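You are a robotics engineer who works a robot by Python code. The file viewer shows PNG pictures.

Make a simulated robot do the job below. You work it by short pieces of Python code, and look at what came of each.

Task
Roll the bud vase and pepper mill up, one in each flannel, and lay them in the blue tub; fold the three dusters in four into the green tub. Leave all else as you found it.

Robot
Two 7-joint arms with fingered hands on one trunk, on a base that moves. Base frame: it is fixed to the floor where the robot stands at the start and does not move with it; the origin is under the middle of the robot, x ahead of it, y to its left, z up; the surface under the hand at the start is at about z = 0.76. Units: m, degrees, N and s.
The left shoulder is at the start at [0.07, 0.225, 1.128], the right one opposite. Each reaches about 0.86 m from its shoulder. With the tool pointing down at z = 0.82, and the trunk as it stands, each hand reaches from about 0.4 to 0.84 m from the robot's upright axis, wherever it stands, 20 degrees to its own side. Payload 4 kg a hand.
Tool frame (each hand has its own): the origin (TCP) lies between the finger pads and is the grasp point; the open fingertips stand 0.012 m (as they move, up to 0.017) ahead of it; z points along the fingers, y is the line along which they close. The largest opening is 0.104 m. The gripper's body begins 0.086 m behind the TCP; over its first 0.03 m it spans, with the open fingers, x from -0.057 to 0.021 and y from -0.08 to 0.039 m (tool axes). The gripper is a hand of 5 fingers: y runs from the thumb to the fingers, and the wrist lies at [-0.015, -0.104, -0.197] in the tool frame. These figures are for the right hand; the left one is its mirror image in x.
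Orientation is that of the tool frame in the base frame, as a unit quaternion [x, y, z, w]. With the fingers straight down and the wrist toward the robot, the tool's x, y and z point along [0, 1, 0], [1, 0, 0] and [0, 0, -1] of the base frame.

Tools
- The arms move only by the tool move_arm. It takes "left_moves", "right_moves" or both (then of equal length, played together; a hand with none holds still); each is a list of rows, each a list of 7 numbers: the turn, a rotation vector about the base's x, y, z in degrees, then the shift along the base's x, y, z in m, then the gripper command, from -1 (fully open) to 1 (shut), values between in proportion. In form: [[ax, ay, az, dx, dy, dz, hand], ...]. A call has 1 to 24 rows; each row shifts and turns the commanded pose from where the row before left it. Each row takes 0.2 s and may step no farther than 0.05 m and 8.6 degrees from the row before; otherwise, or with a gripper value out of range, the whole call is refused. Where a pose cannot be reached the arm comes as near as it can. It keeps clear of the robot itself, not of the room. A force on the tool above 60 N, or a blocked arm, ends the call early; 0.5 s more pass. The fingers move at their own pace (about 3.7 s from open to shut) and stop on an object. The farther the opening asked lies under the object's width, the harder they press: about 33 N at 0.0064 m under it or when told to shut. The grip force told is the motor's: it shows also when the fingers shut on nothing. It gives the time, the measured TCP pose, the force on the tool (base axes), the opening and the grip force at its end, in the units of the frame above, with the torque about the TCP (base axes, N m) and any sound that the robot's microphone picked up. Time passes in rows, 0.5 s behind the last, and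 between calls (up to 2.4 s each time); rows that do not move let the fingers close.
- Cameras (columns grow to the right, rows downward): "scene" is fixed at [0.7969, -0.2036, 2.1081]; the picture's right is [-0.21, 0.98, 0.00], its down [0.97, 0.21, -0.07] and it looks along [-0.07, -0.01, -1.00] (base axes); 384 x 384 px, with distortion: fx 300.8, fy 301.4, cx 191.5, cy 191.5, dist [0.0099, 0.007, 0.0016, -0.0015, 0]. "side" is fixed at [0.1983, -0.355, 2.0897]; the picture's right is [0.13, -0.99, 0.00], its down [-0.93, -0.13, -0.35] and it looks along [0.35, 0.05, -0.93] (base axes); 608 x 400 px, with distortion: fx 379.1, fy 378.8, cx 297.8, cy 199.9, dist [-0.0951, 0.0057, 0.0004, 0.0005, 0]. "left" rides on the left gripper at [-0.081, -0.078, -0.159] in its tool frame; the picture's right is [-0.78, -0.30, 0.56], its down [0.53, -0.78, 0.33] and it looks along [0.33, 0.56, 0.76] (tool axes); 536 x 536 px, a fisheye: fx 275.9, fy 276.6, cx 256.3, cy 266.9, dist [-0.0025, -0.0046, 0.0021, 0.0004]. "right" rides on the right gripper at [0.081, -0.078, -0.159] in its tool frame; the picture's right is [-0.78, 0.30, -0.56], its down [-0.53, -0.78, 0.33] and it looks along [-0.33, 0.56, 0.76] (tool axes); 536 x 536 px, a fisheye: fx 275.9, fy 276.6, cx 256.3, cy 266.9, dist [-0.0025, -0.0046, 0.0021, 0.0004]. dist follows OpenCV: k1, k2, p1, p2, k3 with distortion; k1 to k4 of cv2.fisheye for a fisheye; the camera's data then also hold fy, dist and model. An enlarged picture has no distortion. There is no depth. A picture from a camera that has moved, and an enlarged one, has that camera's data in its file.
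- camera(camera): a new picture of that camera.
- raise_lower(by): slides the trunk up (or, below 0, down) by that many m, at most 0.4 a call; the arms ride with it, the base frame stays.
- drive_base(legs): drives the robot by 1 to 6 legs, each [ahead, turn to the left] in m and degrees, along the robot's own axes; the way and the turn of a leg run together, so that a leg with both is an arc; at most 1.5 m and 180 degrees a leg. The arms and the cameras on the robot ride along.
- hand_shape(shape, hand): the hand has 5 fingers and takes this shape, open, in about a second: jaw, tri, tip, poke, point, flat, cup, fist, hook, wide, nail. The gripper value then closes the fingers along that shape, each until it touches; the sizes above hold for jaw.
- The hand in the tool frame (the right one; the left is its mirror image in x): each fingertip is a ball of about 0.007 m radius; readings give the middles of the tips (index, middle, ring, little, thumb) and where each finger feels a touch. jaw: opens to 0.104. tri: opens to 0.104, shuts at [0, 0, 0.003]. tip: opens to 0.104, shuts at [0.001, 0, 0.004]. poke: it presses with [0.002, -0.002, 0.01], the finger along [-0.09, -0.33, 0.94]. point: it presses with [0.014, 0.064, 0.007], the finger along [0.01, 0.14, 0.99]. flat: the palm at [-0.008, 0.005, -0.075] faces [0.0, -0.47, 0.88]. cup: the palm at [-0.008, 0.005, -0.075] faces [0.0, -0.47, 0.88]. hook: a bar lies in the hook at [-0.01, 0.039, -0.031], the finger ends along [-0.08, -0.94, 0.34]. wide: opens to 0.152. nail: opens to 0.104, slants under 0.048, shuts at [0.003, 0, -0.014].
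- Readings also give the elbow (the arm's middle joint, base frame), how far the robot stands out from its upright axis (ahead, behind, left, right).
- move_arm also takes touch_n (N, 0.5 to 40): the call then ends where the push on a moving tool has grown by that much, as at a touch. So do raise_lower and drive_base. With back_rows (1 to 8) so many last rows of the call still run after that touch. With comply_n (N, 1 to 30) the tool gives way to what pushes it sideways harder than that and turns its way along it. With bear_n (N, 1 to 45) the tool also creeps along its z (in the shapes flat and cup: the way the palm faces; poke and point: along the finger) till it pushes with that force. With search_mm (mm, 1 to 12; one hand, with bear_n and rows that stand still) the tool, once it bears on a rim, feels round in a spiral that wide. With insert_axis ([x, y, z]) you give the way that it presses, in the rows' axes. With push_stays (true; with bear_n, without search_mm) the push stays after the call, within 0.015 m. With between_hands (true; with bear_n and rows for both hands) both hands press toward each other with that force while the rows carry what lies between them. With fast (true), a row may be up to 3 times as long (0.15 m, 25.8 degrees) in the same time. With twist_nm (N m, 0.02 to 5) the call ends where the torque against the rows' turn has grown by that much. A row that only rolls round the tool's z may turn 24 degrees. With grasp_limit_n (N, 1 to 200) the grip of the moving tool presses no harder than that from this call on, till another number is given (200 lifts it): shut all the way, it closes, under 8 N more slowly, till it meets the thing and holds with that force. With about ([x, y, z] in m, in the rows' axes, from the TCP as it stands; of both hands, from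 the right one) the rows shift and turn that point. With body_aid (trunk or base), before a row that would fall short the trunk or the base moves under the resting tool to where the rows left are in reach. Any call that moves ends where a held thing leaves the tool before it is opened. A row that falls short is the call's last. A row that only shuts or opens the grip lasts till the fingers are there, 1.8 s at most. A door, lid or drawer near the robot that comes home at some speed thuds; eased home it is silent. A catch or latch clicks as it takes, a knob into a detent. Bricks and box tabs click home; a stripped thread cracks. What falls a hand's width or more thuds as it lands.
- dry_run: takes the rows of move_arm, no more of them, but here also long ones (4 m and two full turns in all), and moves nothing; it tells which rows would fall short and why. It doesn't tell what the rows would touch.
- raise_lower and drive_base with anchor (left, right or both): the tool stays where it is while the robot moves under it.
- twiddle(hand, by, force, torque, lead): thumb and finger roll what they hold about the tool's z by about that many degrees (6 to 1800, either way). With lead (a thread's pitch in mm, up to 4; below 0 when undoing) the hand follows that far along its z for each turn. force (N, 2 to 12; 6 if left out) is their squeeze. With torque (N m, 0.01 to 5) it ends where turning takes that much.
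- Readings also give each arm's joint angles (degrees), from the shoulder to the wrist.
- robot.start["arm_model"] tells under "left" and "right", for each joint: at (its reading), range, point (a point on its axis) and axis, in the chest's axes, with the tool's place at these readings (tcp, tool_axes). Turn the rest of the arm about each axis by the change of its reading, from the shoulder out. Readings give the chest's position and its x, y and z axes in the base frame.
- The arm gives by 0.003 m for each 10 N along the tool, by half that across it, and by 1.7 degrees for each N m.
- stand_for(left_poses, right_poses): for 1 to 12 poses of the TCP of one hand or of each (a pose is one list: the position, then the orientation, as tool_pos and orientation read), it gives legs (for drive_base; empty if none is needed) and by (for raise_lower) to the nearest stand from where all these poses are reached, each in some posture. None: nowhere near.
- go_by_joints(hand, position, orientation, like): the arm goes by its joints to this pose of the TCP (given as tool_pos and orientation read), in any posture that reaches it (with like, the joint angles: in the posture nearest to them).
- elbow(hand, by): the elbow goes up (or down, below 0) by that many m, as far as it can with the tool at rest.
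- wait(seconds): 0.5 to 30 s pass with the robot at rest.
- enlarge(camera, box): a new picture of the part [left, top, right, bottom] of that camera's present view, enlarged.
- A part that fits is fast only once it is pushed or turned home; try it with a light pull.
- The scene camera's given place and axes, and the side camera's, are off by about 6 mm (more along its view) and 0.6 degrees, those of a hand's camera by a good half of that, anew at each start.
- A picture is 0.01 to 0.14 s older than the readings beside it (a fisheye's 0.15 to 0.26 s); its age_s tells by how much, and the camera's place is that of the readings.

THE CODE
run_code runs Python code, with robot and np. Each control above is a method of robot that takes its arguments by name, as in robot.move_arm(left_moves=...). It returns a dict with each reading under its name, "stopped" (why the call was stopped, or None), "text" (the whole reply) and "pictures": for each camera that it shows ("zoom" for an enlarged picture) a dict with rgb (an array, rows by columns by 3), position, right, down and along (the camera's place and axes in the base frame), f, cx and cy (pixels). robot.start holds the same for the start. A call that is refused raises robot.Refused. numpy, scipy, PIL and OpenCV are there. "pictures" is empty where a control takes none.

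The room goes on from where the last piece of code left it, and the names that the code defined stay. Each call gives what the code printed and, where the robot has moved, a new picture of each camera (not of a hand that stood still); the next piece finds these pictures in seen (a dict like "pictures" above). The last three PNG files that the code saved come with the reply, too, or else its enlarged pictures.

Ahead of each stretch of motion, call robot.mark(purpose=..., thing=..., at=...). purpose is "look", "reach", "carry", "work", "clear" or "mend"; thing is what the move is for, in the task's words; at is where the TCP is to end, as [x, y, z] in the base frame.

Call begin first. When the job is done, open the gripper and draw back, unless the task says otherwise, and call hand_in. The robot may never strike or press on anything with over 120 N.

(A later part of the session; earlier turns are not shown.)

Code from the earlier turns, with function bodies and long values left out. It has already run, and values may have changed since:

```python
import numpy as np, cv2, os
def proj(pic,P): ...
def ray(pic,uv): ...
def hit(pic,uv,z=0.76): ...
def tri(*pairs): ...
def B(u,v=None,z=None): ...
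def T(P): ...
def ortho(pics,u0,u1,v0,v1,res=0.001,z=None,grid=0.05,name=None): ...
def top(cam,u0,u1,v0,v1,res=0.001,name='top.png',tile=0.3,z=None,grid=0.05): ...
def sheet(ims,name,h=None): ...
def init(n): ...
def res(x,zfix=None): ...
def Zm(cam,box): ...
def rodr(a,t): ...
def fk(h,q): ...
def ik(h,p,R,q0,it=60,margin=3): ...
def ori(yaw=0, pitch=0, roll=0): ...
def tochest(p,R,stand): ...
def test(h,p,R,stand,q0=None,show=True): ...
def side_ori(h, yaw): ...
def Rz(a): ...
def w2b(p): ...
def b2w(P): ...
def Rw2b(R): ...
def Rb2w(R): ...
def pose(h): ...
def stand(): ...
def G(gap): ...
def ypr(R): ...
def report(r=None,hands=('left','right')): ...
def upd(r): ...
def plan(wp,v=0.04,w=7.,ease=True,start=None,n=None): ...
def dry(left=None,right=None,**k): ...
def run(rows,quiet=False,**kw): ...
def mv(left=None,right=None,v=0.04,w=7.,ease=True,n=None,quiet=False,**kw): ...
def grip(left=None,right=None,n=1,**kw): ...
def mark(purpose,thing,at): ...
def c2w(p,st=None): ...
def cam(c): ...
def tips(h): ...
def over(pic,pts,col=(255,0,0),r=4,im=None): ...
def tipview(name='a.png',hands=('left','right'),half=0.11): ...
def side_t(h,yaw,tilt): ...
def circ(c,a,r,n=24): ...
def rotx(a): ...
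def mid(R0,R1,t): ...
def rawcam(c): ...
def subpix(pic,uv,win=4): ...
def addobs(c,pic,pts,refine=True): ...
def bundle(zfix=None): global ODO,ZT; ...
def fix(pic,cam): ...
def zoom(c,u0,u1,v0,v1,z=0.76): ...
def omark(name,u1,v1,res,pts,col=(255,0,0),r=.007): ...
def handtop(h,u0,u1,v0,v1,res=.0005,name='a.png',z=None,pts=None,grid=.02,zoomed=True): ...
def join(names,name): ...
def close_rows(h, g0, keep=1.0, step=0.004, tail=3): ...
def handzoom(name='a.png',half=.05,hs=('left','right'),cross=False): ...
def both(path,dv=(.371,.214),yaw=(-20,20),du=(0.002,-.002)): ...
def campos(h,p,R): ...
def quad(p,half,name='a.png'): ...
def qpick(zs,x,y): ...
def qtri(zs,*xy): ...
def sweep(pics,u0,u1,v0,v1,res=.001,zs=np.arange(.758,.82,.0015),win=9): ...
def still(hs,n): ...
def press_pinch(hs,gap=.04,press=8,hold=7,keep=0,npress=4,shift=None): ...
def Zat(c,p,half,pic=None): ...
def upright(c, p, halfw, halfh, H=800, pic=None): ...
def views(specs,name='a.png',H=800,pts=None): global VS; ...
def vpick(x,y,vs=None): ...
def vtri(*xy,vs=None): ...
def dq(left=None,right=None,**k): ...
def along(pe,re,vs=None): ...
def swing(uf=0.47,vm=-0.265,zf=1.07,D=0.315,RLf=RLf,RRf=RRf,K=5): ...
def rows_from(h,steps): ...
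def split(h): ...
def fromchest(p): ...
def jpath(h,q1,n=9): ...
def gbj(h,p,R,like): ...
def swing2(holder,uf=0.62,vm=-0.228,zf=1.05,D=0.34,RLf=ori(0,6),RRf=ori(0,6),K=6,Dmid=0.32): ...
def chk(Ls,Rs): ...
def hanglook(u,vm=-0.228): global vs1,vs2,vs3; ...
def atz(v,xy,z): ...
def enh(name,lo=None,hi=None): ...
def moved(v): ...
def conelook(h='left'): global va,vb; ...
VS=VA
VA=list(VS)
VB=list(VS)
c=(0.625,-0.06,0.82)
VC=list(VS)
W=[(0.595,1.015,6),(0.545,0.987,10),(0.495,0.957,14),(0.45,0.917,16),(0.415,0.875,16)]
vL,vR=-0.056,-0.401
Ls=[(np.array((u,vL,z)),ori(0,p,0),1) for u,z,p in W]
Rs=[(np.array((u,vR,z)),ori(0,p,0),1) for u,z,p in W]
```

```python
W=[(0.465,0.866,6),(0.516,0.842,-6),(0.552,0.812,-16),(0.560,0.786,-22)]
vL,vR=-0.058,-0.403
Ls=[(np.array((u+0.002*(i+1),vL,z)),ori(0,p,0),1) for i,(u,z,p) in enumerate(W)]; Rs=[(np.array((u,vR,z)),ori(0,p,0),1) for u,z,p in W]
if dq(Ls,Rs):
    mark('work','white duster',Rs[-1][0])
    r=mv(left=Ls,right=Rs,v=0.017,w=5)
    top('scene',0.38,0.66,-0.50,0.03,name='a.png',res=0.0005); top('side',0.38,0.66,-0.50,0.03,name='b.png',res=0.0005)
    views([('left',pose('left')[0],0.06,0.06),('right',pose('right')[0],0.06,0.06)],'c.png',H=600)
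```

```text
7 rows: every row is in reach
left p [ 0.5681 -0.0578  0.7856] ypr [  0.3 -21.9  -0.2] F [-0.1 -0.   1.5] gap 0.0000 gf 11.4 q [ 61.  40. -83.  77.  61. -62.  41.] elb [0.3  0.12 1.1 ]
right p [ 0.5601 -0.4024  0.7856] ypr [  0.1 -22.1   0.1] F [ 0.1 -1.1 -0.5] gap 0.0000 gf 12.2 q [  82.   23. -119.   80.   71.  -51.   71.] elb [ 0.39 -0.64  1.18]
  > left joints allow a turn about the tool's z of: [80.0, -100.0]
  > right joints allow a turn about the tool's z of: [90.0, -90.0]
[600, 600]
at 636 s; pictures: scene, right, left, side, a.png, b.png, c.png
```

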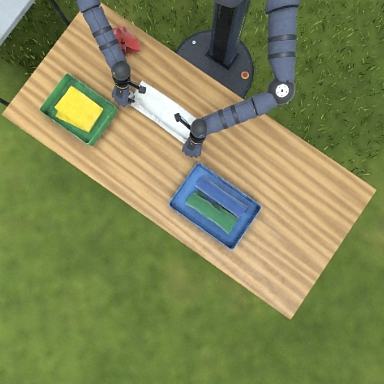

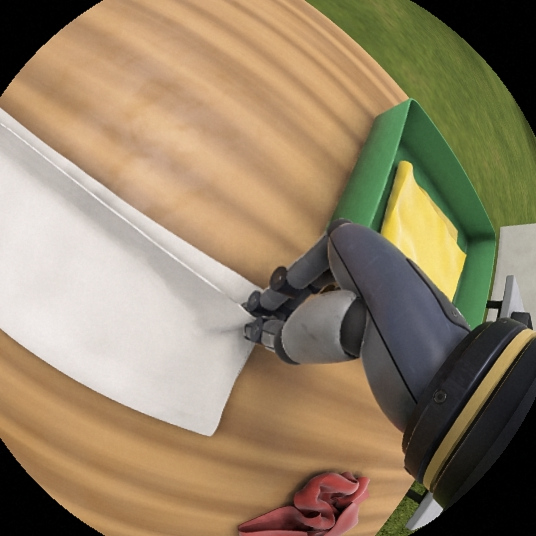

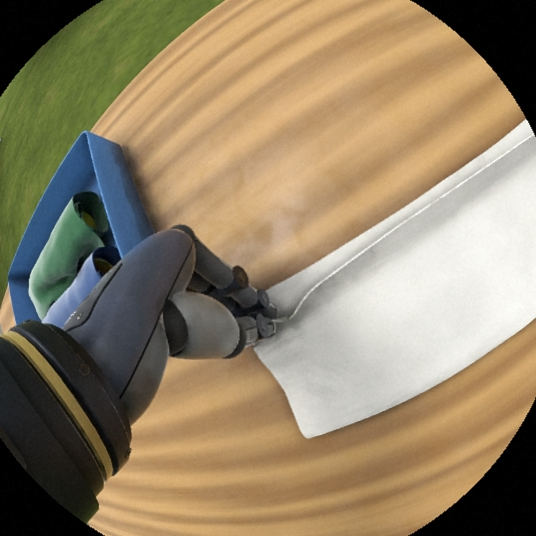

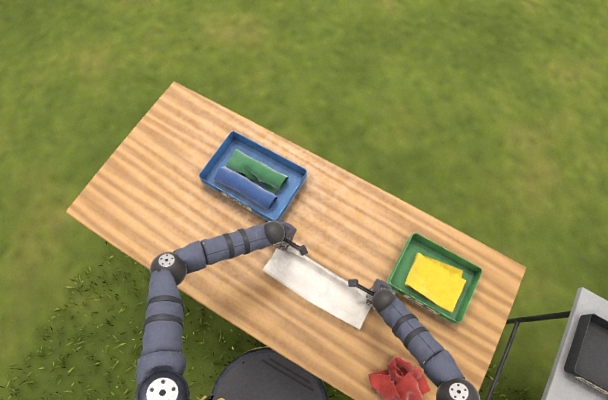

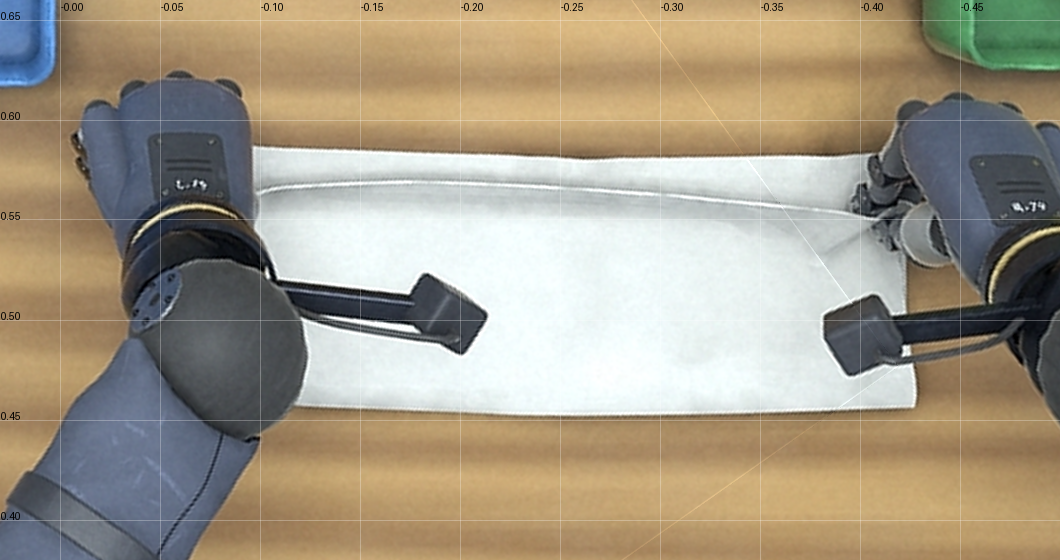

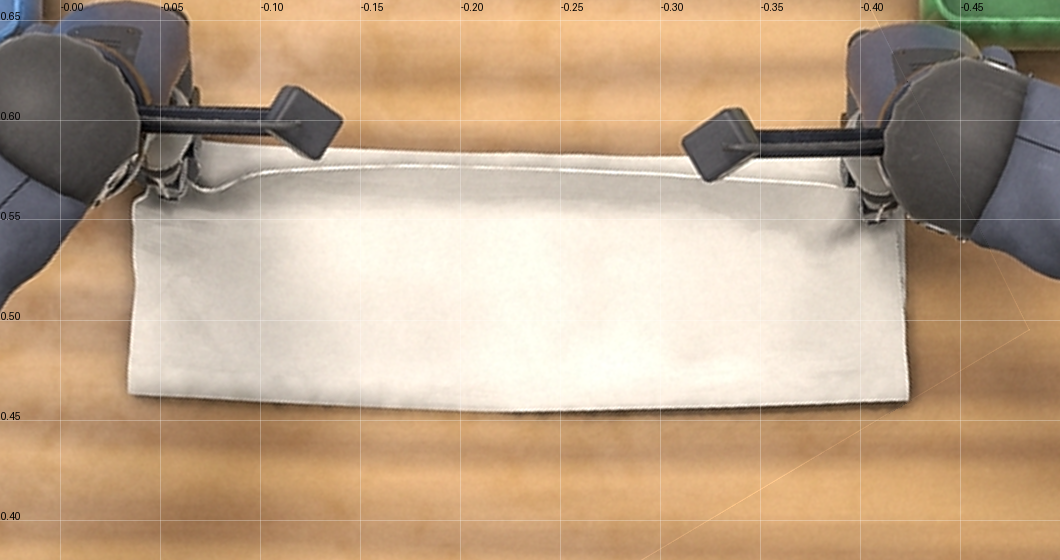

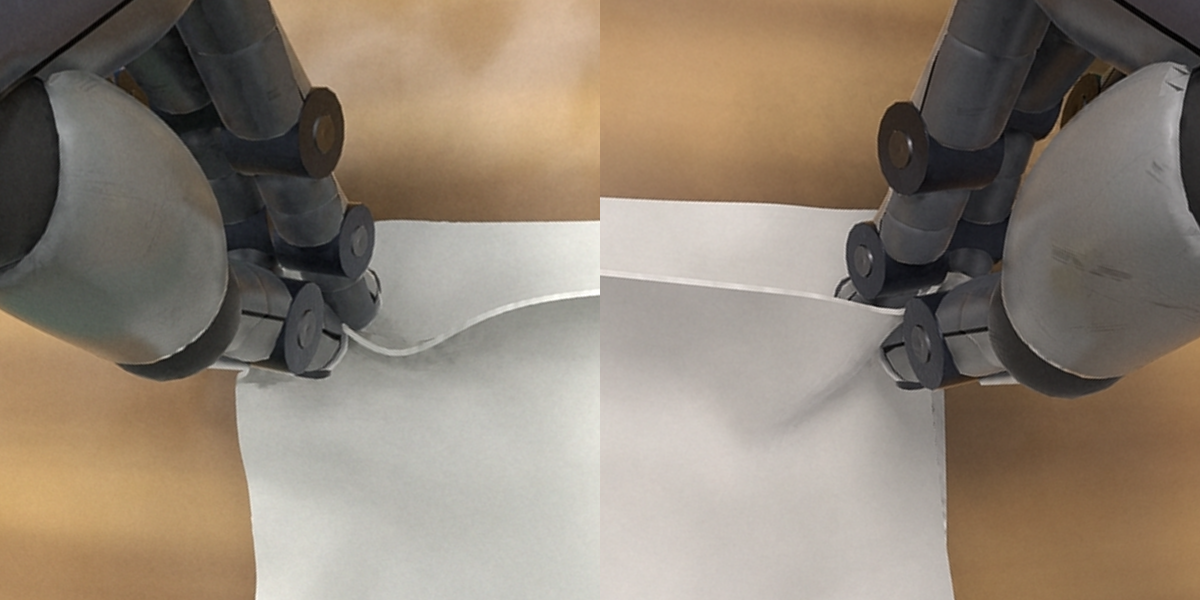

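```python
pL,RL=pose('left'); pR,RR=pose('right')
mark('clear','white duster',(0.52,-0.25,0.88))
Ls=[(pL+[0.004,0,-0.002],ori(0,-20,0),G(0.015)),(pL+[0.010,0,0],ori(0,-16,0),G(0.028)),(pL+[0.018,0,0.006],ori(0,-10,0),G(0.035))]
Rs=[(pR+[0.004,0,-0.002],ori(0,-20,0),G(0.015)),(pR+[0.010,0,0],ori(0,-16,0),G(0.028)),(pR+[0.018,0,0.006],ori(0,-10,0),G(0.035))]
Ls2=[(pL+[0.020,0.002,0.045],ori(0,-4,0),G(0.04)),(np.array((0.54,0.03,0.92)),ori(-8,8,0),G(0.04)),(np.array((0.49,0.10,0.96)),ori(-15,15,0),G(0.04))]
Rs2=[(pR+[0.020,0.002,0.045],ori(4,-4,0),G(0.04)),(np.array((0.555,-0.34,0.88)),ori(42,0,-10),G(0.055)),(np.array((0.53,-0.27,0.87)),ori(80,2,-20),G(0.06))]
if dq(Ls+Ls2,Rs+Rs2):
    r=mv(left=Ls,right=Rs,n=7,quiet=True)
    r=mv(left=Ls2,right=Rs2,v=0.03)
    top('scene',0.38,0.66,-0.50,0.03,name='a.png',res=0.0005); top('side',0.38,0.66,-0.50,0.03,name='b.png',res=0.0005)
```

```text
16 rows: every row is in reach
left p [0.4903 0.1006 0.9598] ypr [-14.6  15.    0.2] F [-2.2 -1.2 -1.6] gap 0.0403 gf 0.0 q [ 59.  92. -79. 115.  63. -21.  23.] elb [0.07 0.25 1.22]
right p [ 0.5303 -0.269   0.8702] ypr [ 80.    1.9 -19.9] F [ 1.5  0.1 -0.8] gap 0.0609 gf 0.1 q [  98.   16. -132.  100.   30.  -20.   49.] elb [ 0.41 -0.6   1.26]
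  > left joints allow a turn about the tool's z of: [0.0, 0.0]
  > right joints allow a turn about the tool's z of: [160.0, -20.0]
at 641 s; pictures: scene, right, left, side, a.png, b.png
```

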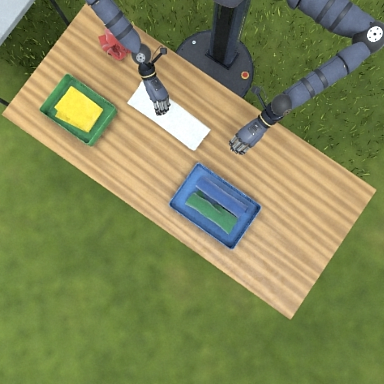

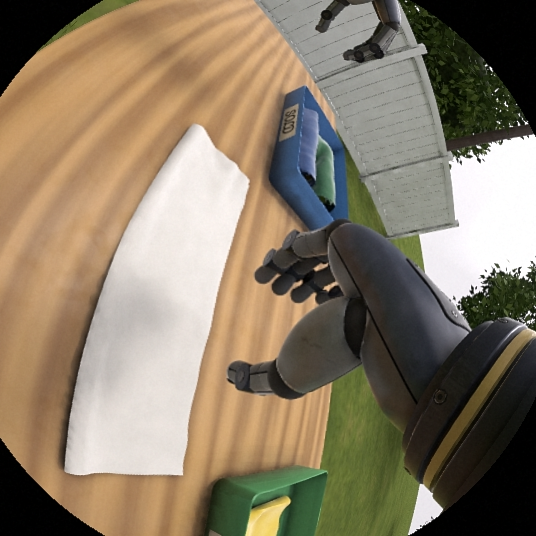

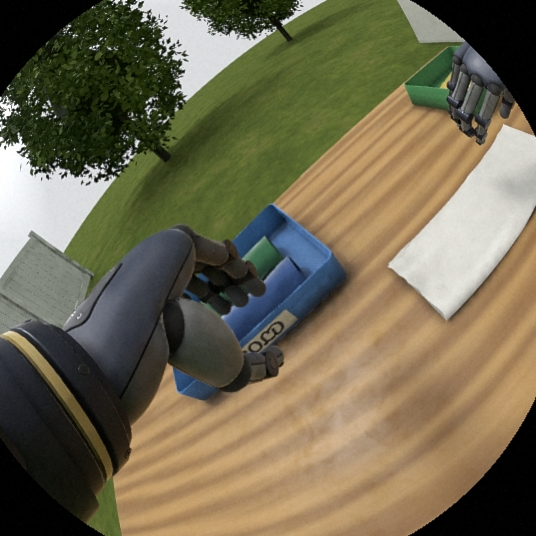

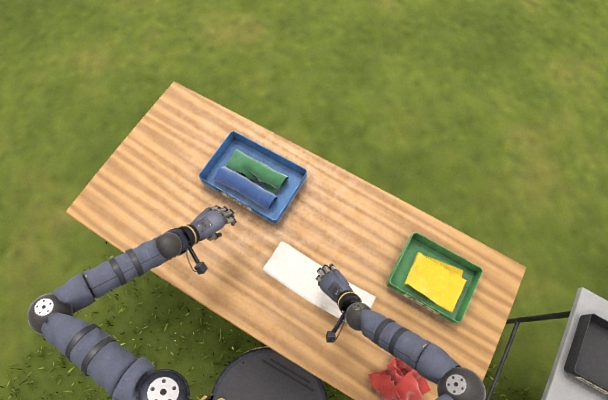

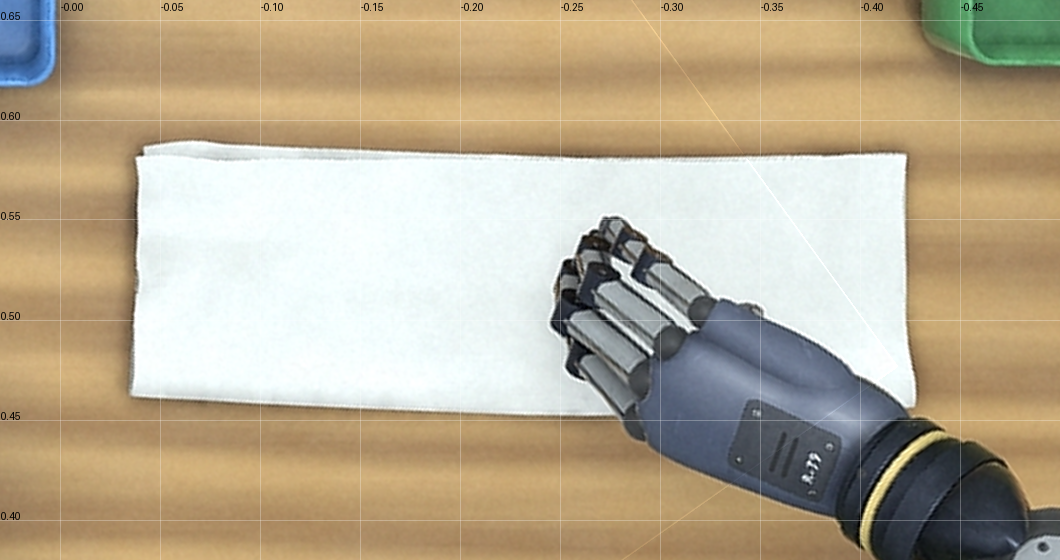

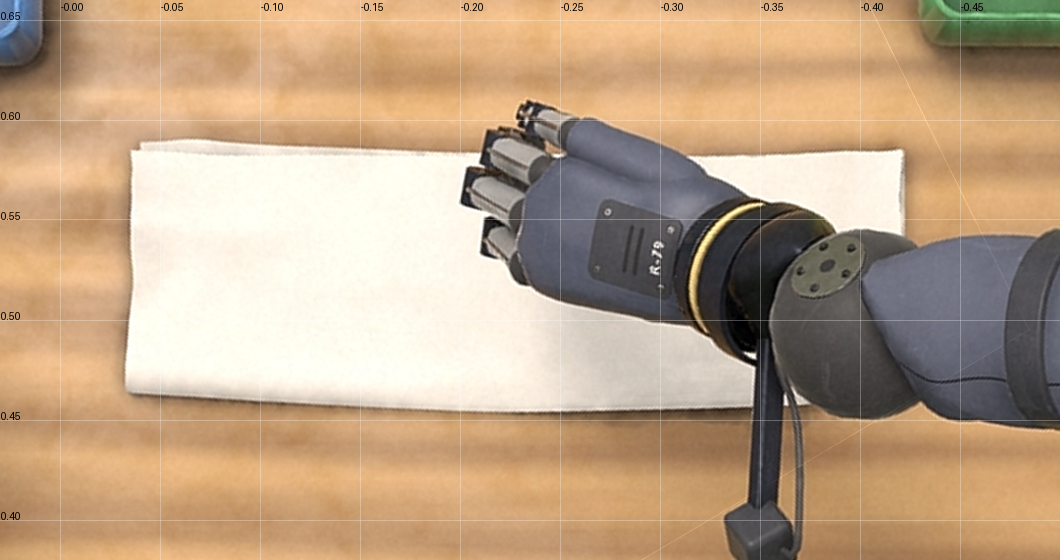

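```python
Rm=ori(85.5,2.0,-20)
pm=np.array((0.519,-0.233,0.779))
mark('reach','white duster',pm)
r=mv(right=[(pm+[0.002,-0.008,0.04],Rm,G(0.06)),(pm,Rm,G(0.06))],v=0.02)
r=run({'right':[[0,0,0,0,0,0,G(0.06)]]*6},bear_n=9)
split('right')
print(tips('right'))
print(np.array(close_rows('right',0.06,step=.004)).round(4))
p,R=pose('right')
print(plan({'right':[(p+[0.01,0,0],ori(85.5,3.3,-20),G(0.06))]},n=2))
```

```text
right p [ 0.5188 -0.2327  0.7788] ypr [ 85.6   2.  -20.2] F [1.1 0.1 0.4] gap 0.0609 gf 0.1 q [  80.   12. -126.   86.   27.  -17.   38.] elb [ 0.4  -0.58  1.16]
  > right joints allow a turn about the tool's z of: [130.0, -20.0]
right p [ 0.5214 -0.2325  0.7733] ypr [ 85.7   1.9 -20.3] F [-0.  -0.2  7.9] gap 0.0601 gf 0.0 q [  79.   11. -126.   84.   26.  -16.   38.] elb [ 0.4  -0.57  1.16]
  > right_touch: [[0.0106, 0.0402, 0.0126], -, -, -, [0.003, -0.0427, 0.0104]]
  > right joints allow a turn about the tool's z of: [130.0, -20.0]
F [-0.  -0.2  7.9] torque tool [ 0.182  0.2   -0.092] touch [True, False, False, False, True] gap 0.0601
[[ 0.5213 -0.1949  0.7689]
 [ 0.5361 -0.1964  0.7742]
 [ 0.5506 -0.1964  0.7832]
 [ 0.5602 -0.1969  0.8003]
 [ 0.5207 -0.2711  0.7691]]
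[[ 0.      0.      0.      0.0009  0.0018  0.     -0.0769]
 [ 0.      0.      0.      0.0009  0.0018  0.      0.    ]
 [ 0.      0.      0.      0.0009  0.0018  0.      0.0769]
 [ 0.      0.      0.      0.0009  0.0018  0.      0.1538]
 [ 0.      0.      0.      0.0009  0.0018  0.      0.2308]
 [ 0.      0.      0.      0.0009  0.0018  0.      0.3077]
 [ 0.      0.      0.      0.0009  0.0018  0.      0.3846]
 [ 0.      0.      0.      0.0009  0.0018  0.      0.4615]
 [ 0.      0.      0.      0.0009  0.0018  0.      0.5385]
 [ 0.      0.      0.      0.0009  0.0018  0.      0.6154]
 [ 0.      0.      0.      0.0009  0.0018  0.      0.6923]
 [ 0.      0.      0.      0.0009  0.0018  0.      0.7692]
 [ 0.      0.      0.      0.0009  0.0018  0.      1.    ]
 [ 0.      0.      0.      0.0009  0.0018  0.      1.    ]
 [ 0.      0.      0.      0.0009  0.0018  0.      1.    ]
 [ 0.      0.      0.      0.      0.      0.      1.    ]
 [ 0.      0.      0.      0.      0.      0.      1.    ]
 [ 0.      0.      0.      0.      0.      0.      1.    ]]
{'right': array([[ 0.7052, -0.1999, -0.1   ,  0.0046, -0.002 ,  0.    , -0.1538],
       [ 0.7052, -0.1999, -0.1   ,  0.0046, -0.002 ,  0.    , -0.1538]])}
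at 644 s; pictures: scene, right, side
```

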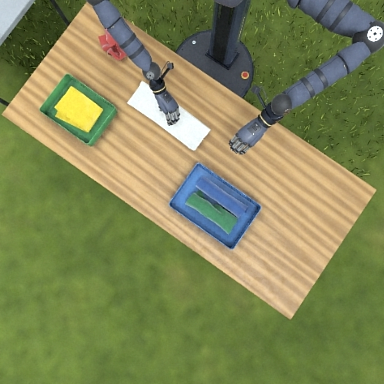

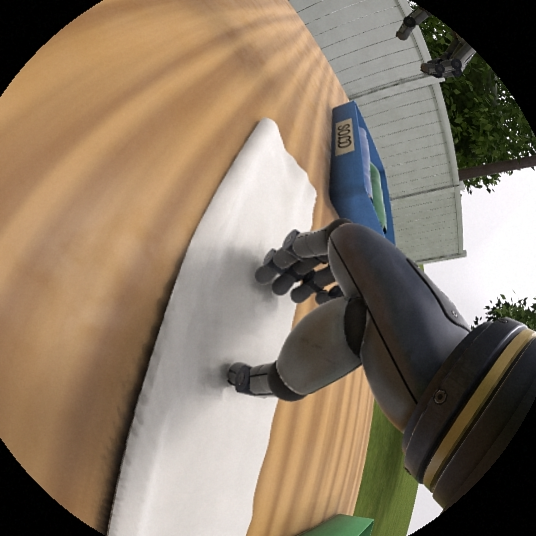

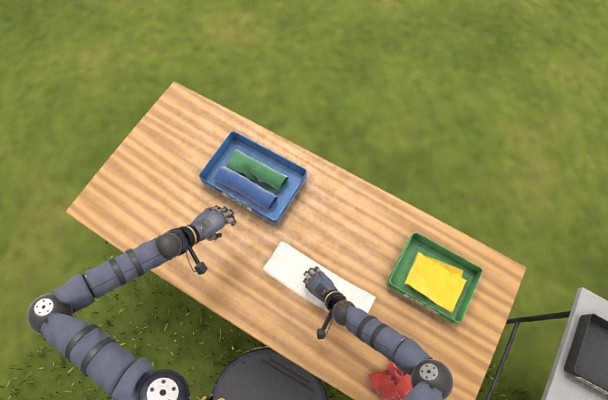

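```python
rows=np.array(close_rows('right',0.06,keep=0,step=.004),float)
rot=plan({'right':[(p,ori(85.7,3.3,-20.3),G(0.06))]},n=1)['right'][0][:3]
rows[:13,:3]=rot/13
print(rows[[0,-1]].round(3),len(rows))
mark('work','white duster',p)
r=run({'right':rows},bear_n=8,grasp_limit_n=25)
split('right')
views([('right',pose('right')[0],0.07,0.07),('left',pose('right')[0],0.08,0.08)],'a.png',H=700)
```

```text
[[ 0.098 -0.051 -0.001  0.     0.     0.    -0.077]
 [ 0.     0.     0.     0.     0.     0.     1.   ]] 18
right p [ 0.5238 -0.2317  0.7742] ypr [ 85.5   3.9 -20.3] F [1.8 1.9 8.7] gap 0.0101 gf 25.4 q [  78.   13. -124.   84.   24.  -15.   38.] elb [ 0.4  -0.58  1.15]
  > right_touch: [[0.011, 0.0141, 0.0121], -, -, -, -]
  > right joints allow a turn about the tool's z of: [120.0, -20.0]
F [1.8 1.9 8.7] torque tool [ 0.119 -0.021  0.051] touch [True, False, False, False, False] gap 0.0101
[700, 700]
at 648 s; pictures: scene, right, side, a.png
```

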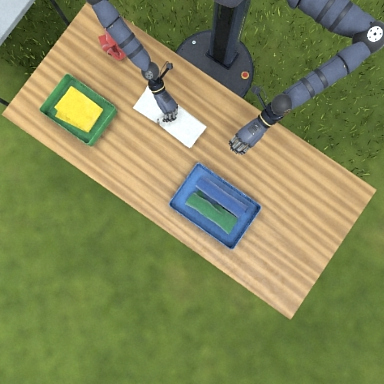

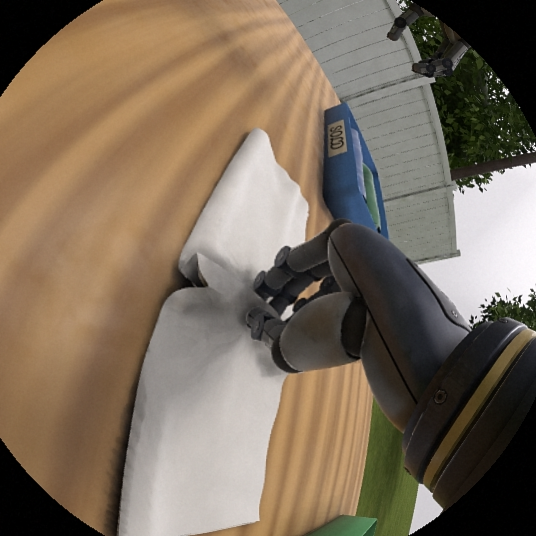

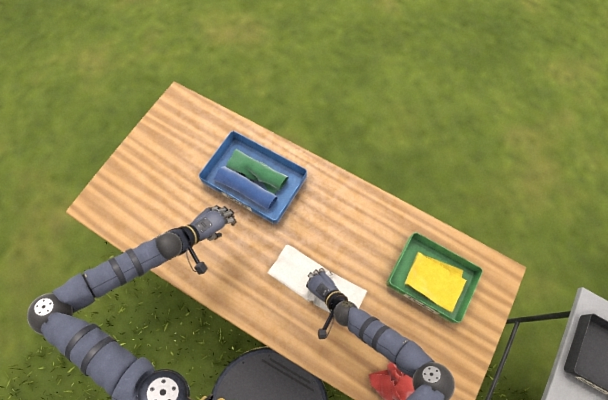

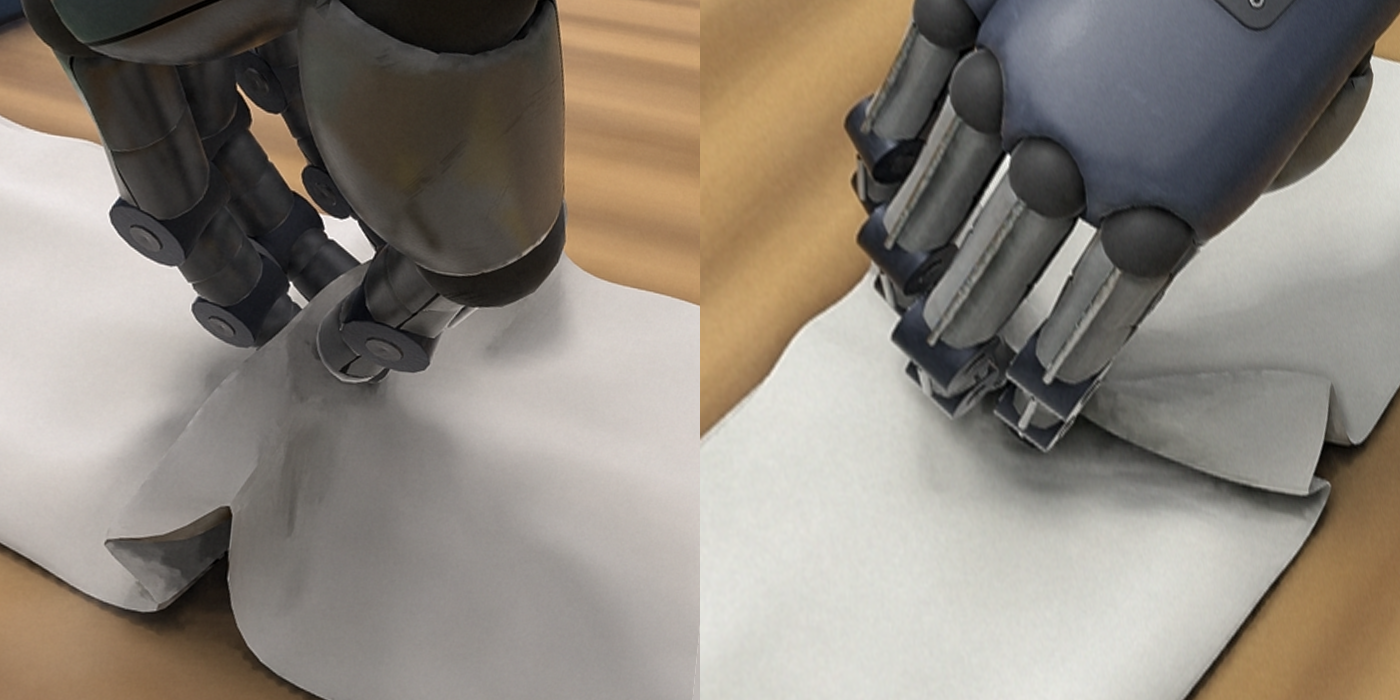

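```python
top('scene',0.40,0.64,-0.46,0.0,name='a.png',res=0.0004); top('side',0.40,0.64,-0.46,0.0,name='b.png',res=0.0004)
views([('scene',(0.58,-0.23,0.77),0.05,0.05),('left',(0.57,-0.23,0.77),0.05,0.05)],'c.png',H=700)
```

```text
[700, 700]
at 648 s; pictures: a.png, b.png, c.png
```

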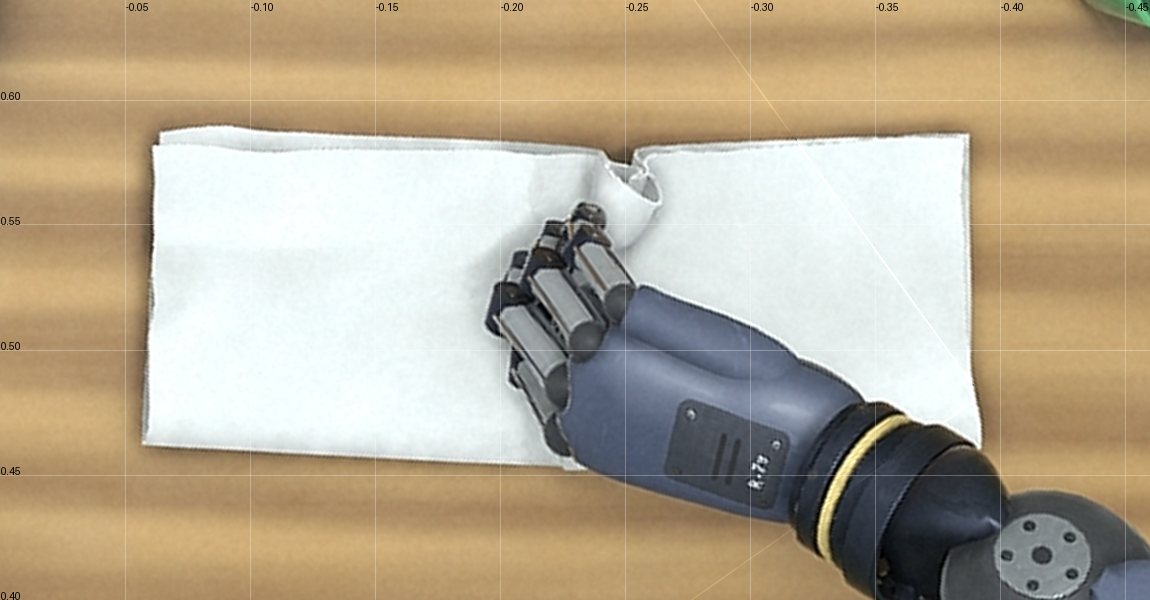

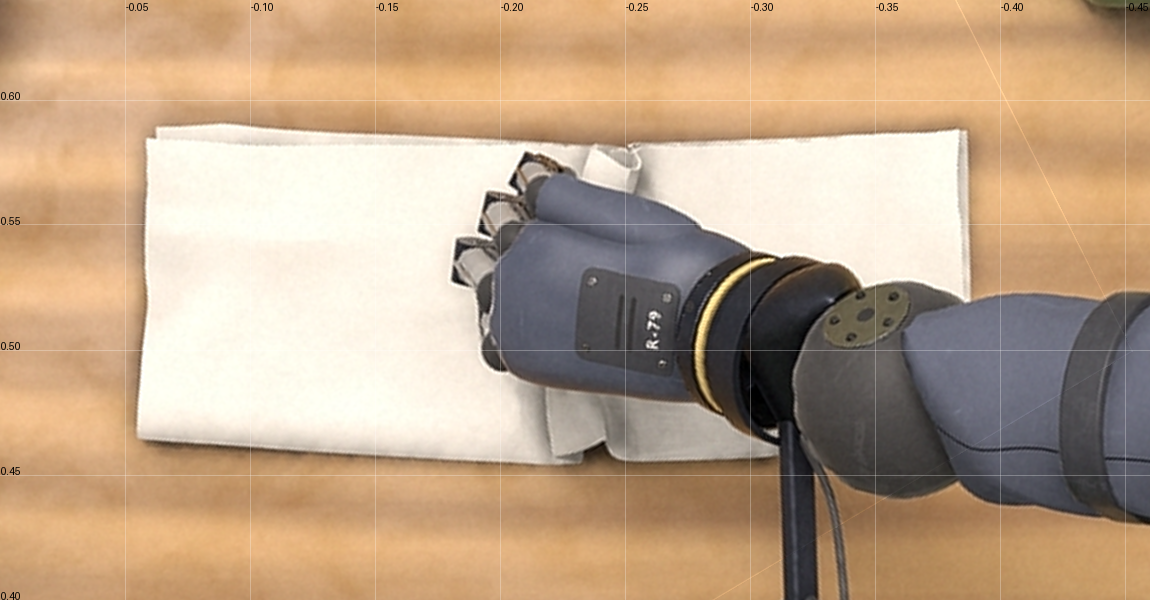

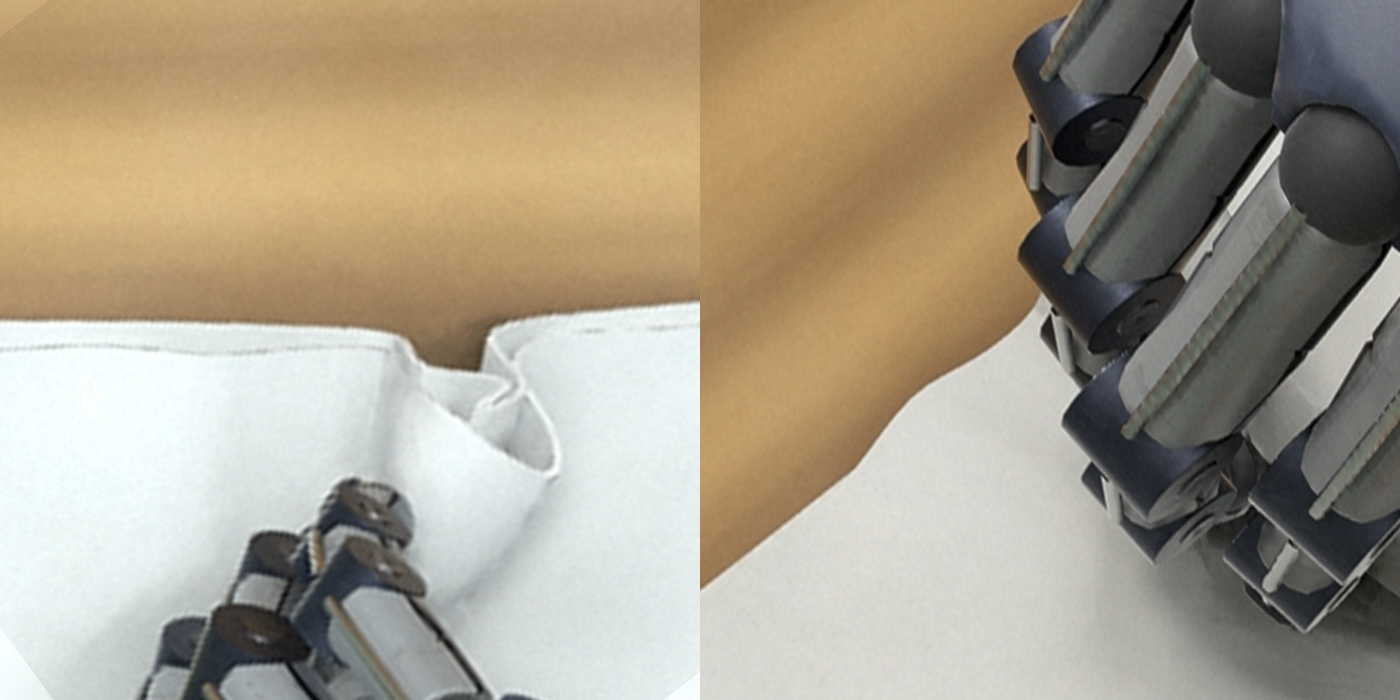

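```python
p,R=pose('right')
mark('carry','white duster',p+[0,0,0.06])
rows=[[0,0,0,0,0,0.0008,1]]*4+[[0,0,0,0,0,0,1]]*2+[[0,0,0,0,0,0.003,1]]*2+[[0,0,0,0,0,0.008,1]]*6
r=run({'right':rows},grasp_limit_n=25)
split('right')
views([('right',pose('right')[0]+[0,0,-0.02],0.09,0.09),('scene',pose('right')[0]+[0.03,0,-0.02],0.09,0.09)],'a.png',H=700)
top('side',0.40,0.64,-0.46,0.0,name='b.png',res=0.0005)
```

```text
right p [ 0.5226 -0.2331  0.8255] ypr [ 85.4   3.6 -20.1] F [ 1.1  0.8 -0.2] gap 0.0051 gf 11.3 q [  86.   14. -126.   92.   30.  -18.   38.] elb [ 0.41 -0.59  1.2 ]
  > right joints allow a turn about the tool's z of: [140.0, -20.0]
F [ 1.1  0.8 -0.2] torque tool [ 0.186  0.107 -0.018] touch [True, False, False, False, False] gap 0.0051
[700, 700]
at 652 s; pictures: scene, right, side, a.png, b.png
```

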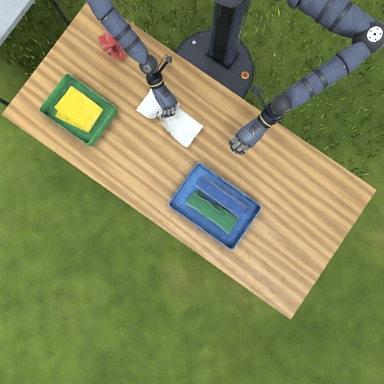

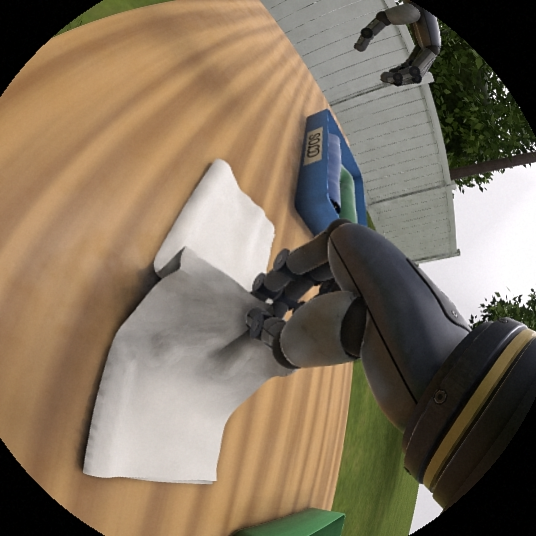

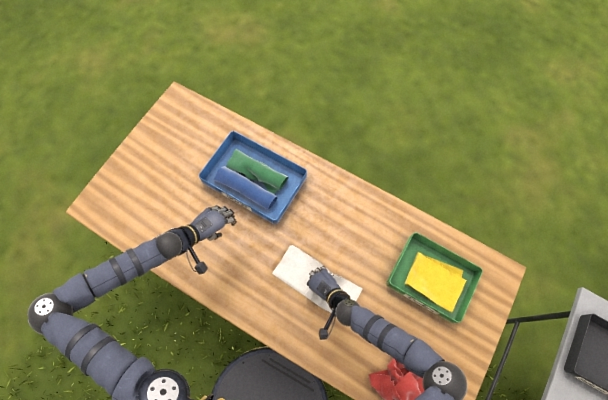

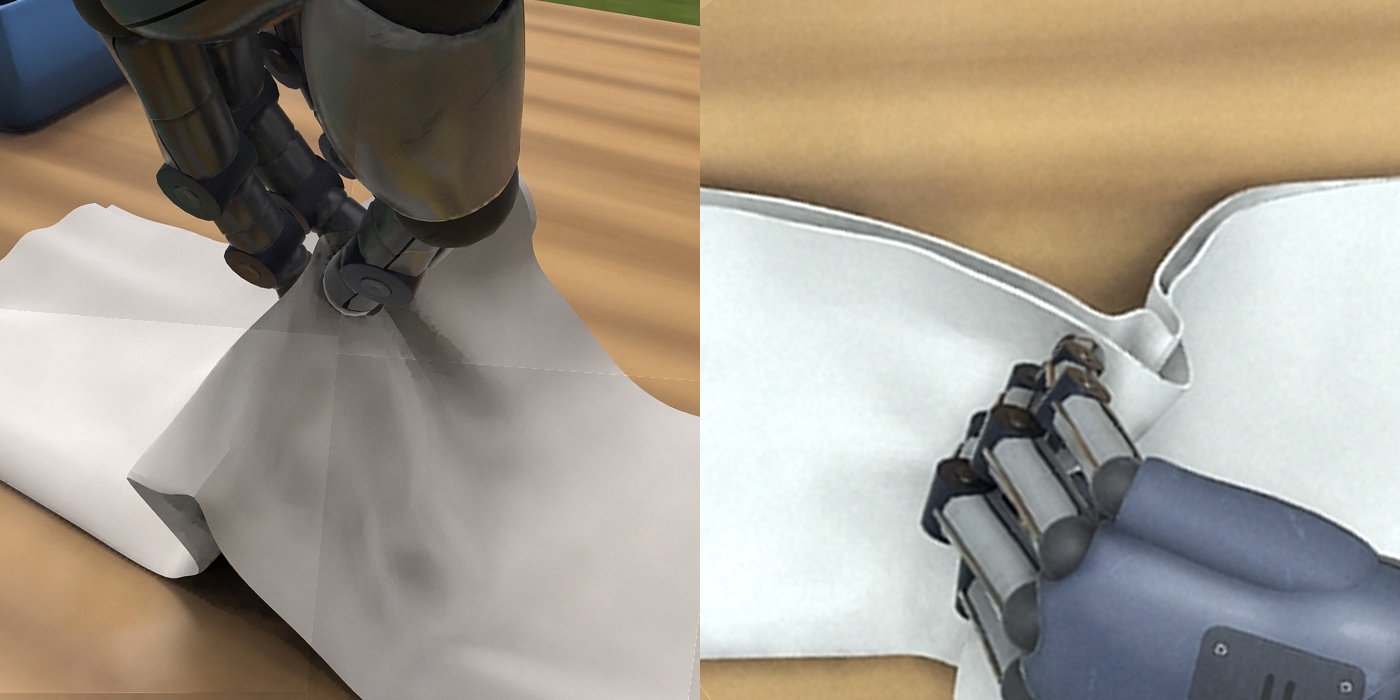

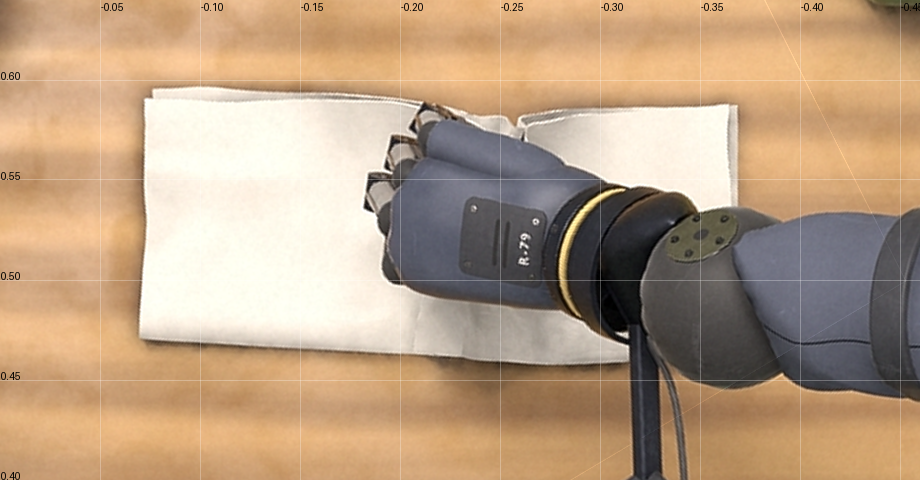

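```python
p,R=pose('right')
mark('carry','white duster',(0.53,-0.24,0.985))
r=mv(right=[(np.array((0.524,-0.233,0.90)),R,1),(np.array((0.53,-0.238,0.985)),ori(87,2,-20),1)],v=0.012)
```

```text
right p [ 0.5298 -0.2379  0.9853] ypr [ 86.9   1.9 -19.7] F [ 0.5  0.7 -1.6] gap 0.0051 gf 11.6 q [ 119.    9. -138.  102.   70.   -7.   24.] elb [ 0.38 -0.56  1.38]
  > right joints allow a turn about the tool's z of: [160.0, 0.0]
at 655 s; pictures: scene, right, side
```

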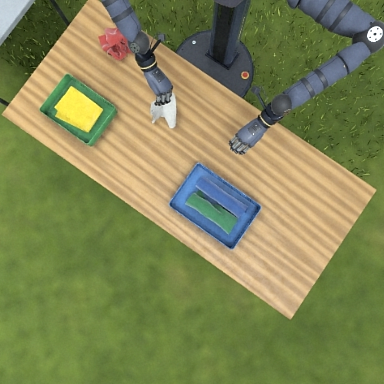

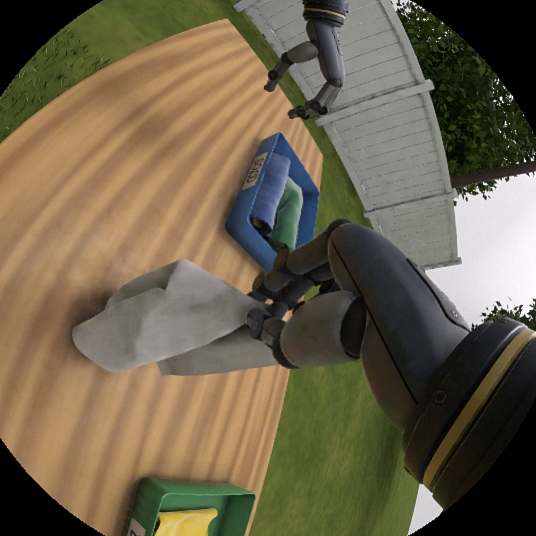

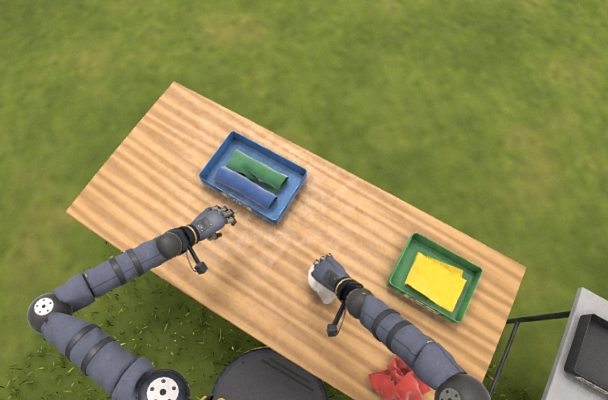

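```python
c=pose('right')[0]+[0,0,-0.1]
views([('right',c,0.12,0.12),('left',c,0.12,0.13)],'a.png',H=750); VA=list(VS)
views([('scene',c,0.12,0.12),('side',c,0.12,0.12)],'b.png',H=700); VB=list(VS)
```

```text
[750, 692]
[700, 700]
at 657 s; pictures: a.png, b.png
```

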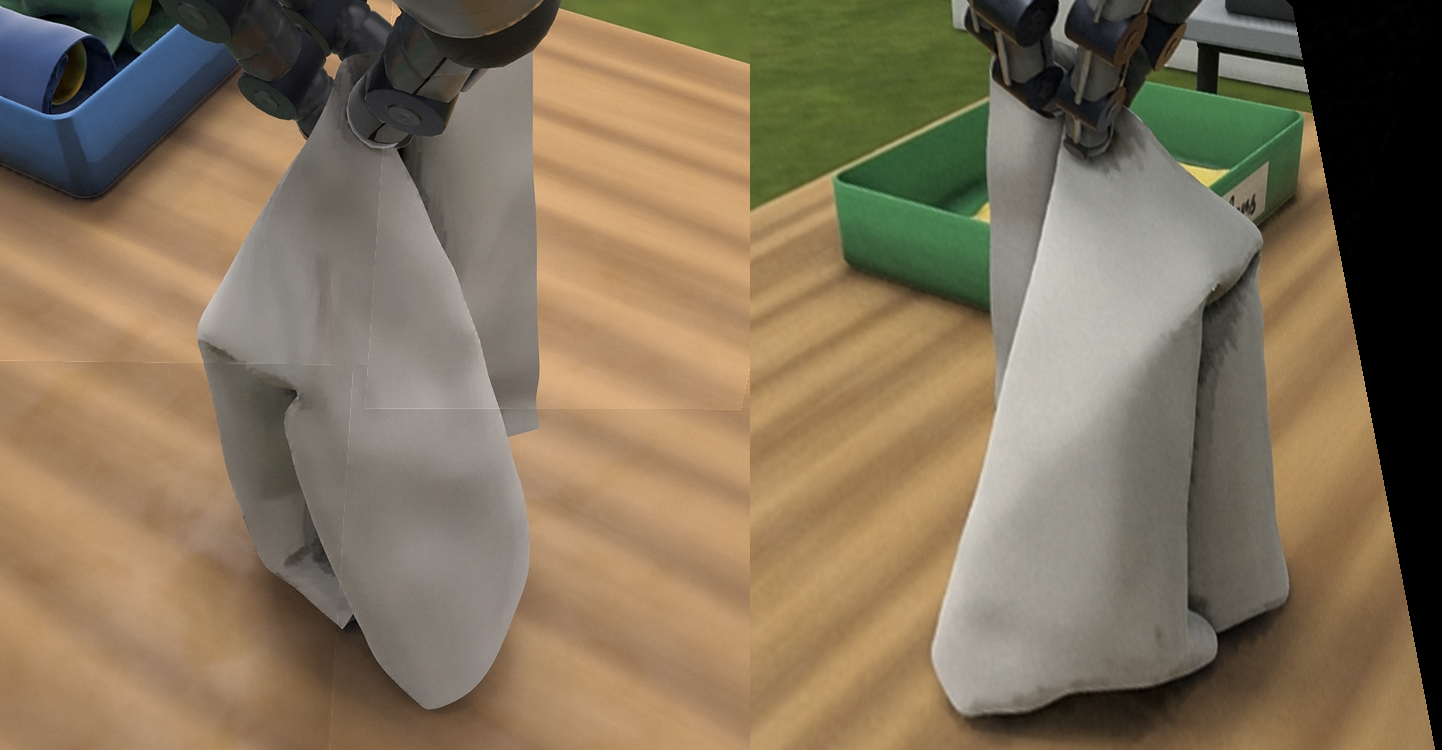

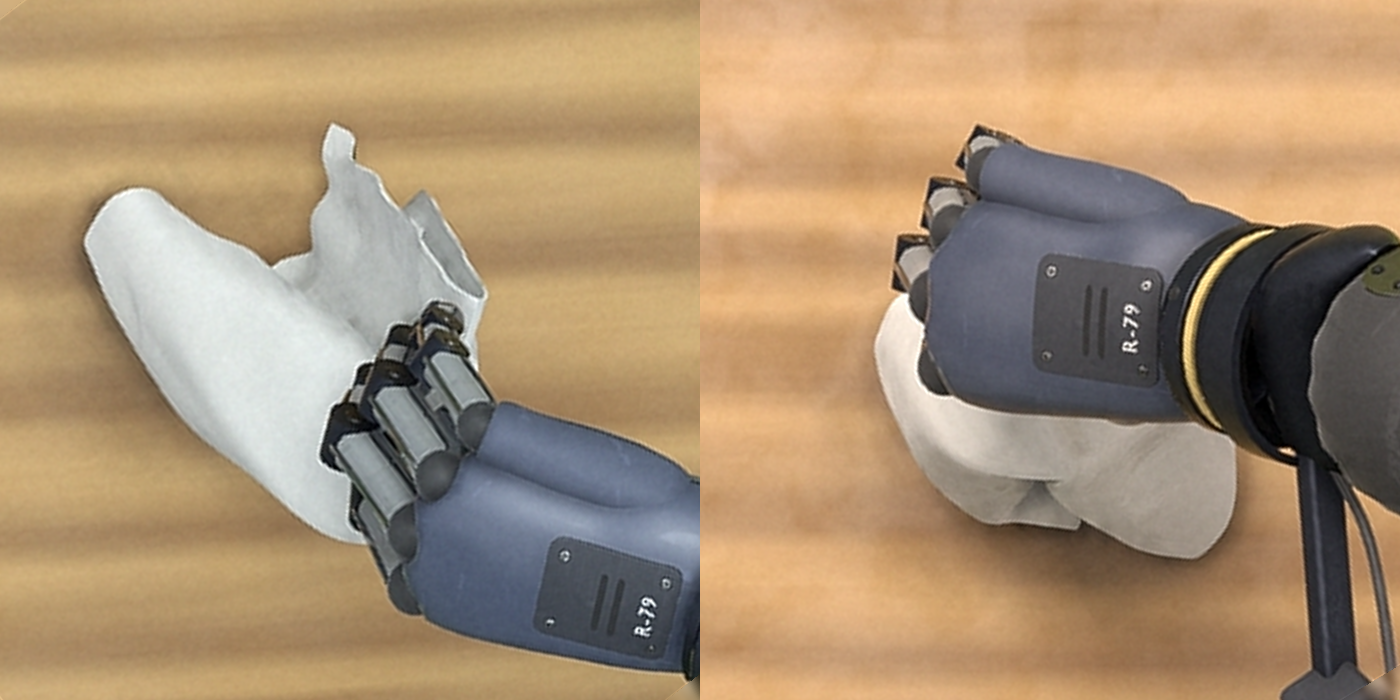

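```python
W=[(np.array((0.545,-0.30,1.025)),ori(88,-3,-10),1),(np.array((0.585,-0.43,1.04)),ori(90,-10,0),1)]
if dq(None,W):
    mark('carry','white duster',(0.735,-0.507,0.80))
    r=mv(right=W,v=0.025)
```

```text
7 rows: every row is in reach
right p [ 0.5847 -0.4304  1.0398] ypr [90.2 -9.8 -0.1] F [ 1.  -0.1 -1.3] gap 0.0051 gf 11.5 q [ 78.  34. -66.  80.  96. -86. -45.] elb [ 0.37 -0.69  1.18]
  > right joints allow a turn about the tool's z of: [220.0, -110.0]
at 661 s; pictures: scene, right, side
```

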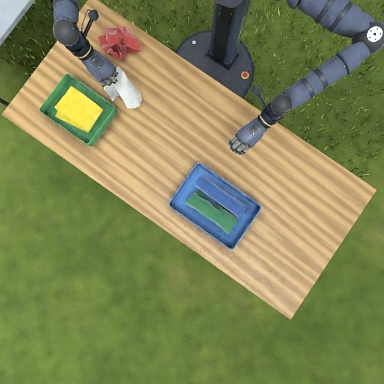

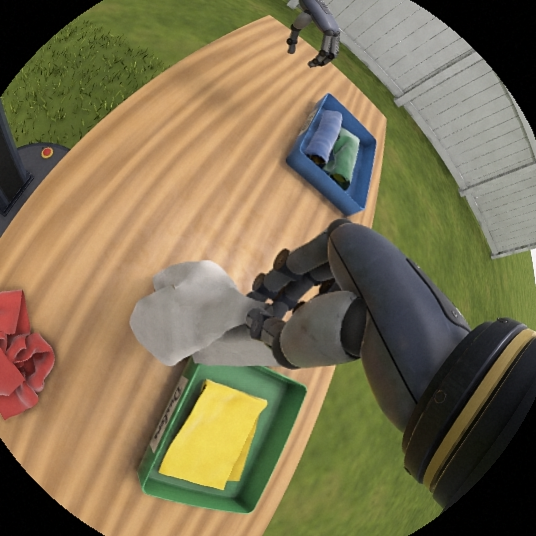

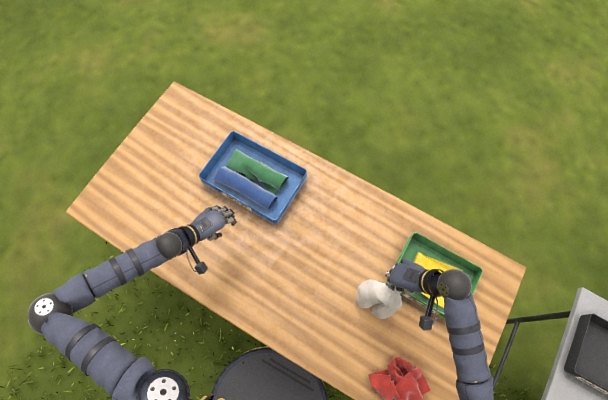

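```python
c=pose('right')[0]+[0,0,-0.1]
views([('right',c,0.12,0.12),('left',c,0.12,0.13)],'a.png',H=750); VA=list(VS)
views([('scene',c,0.12,0.12),('side',(0.735,-0.57,0.77),0.15,0.12)],'b.png',H=700); VB=list(VS)
```

```text
[750, 692]
[700, 875]
at 663 s; pictures: a.png, b.png
```

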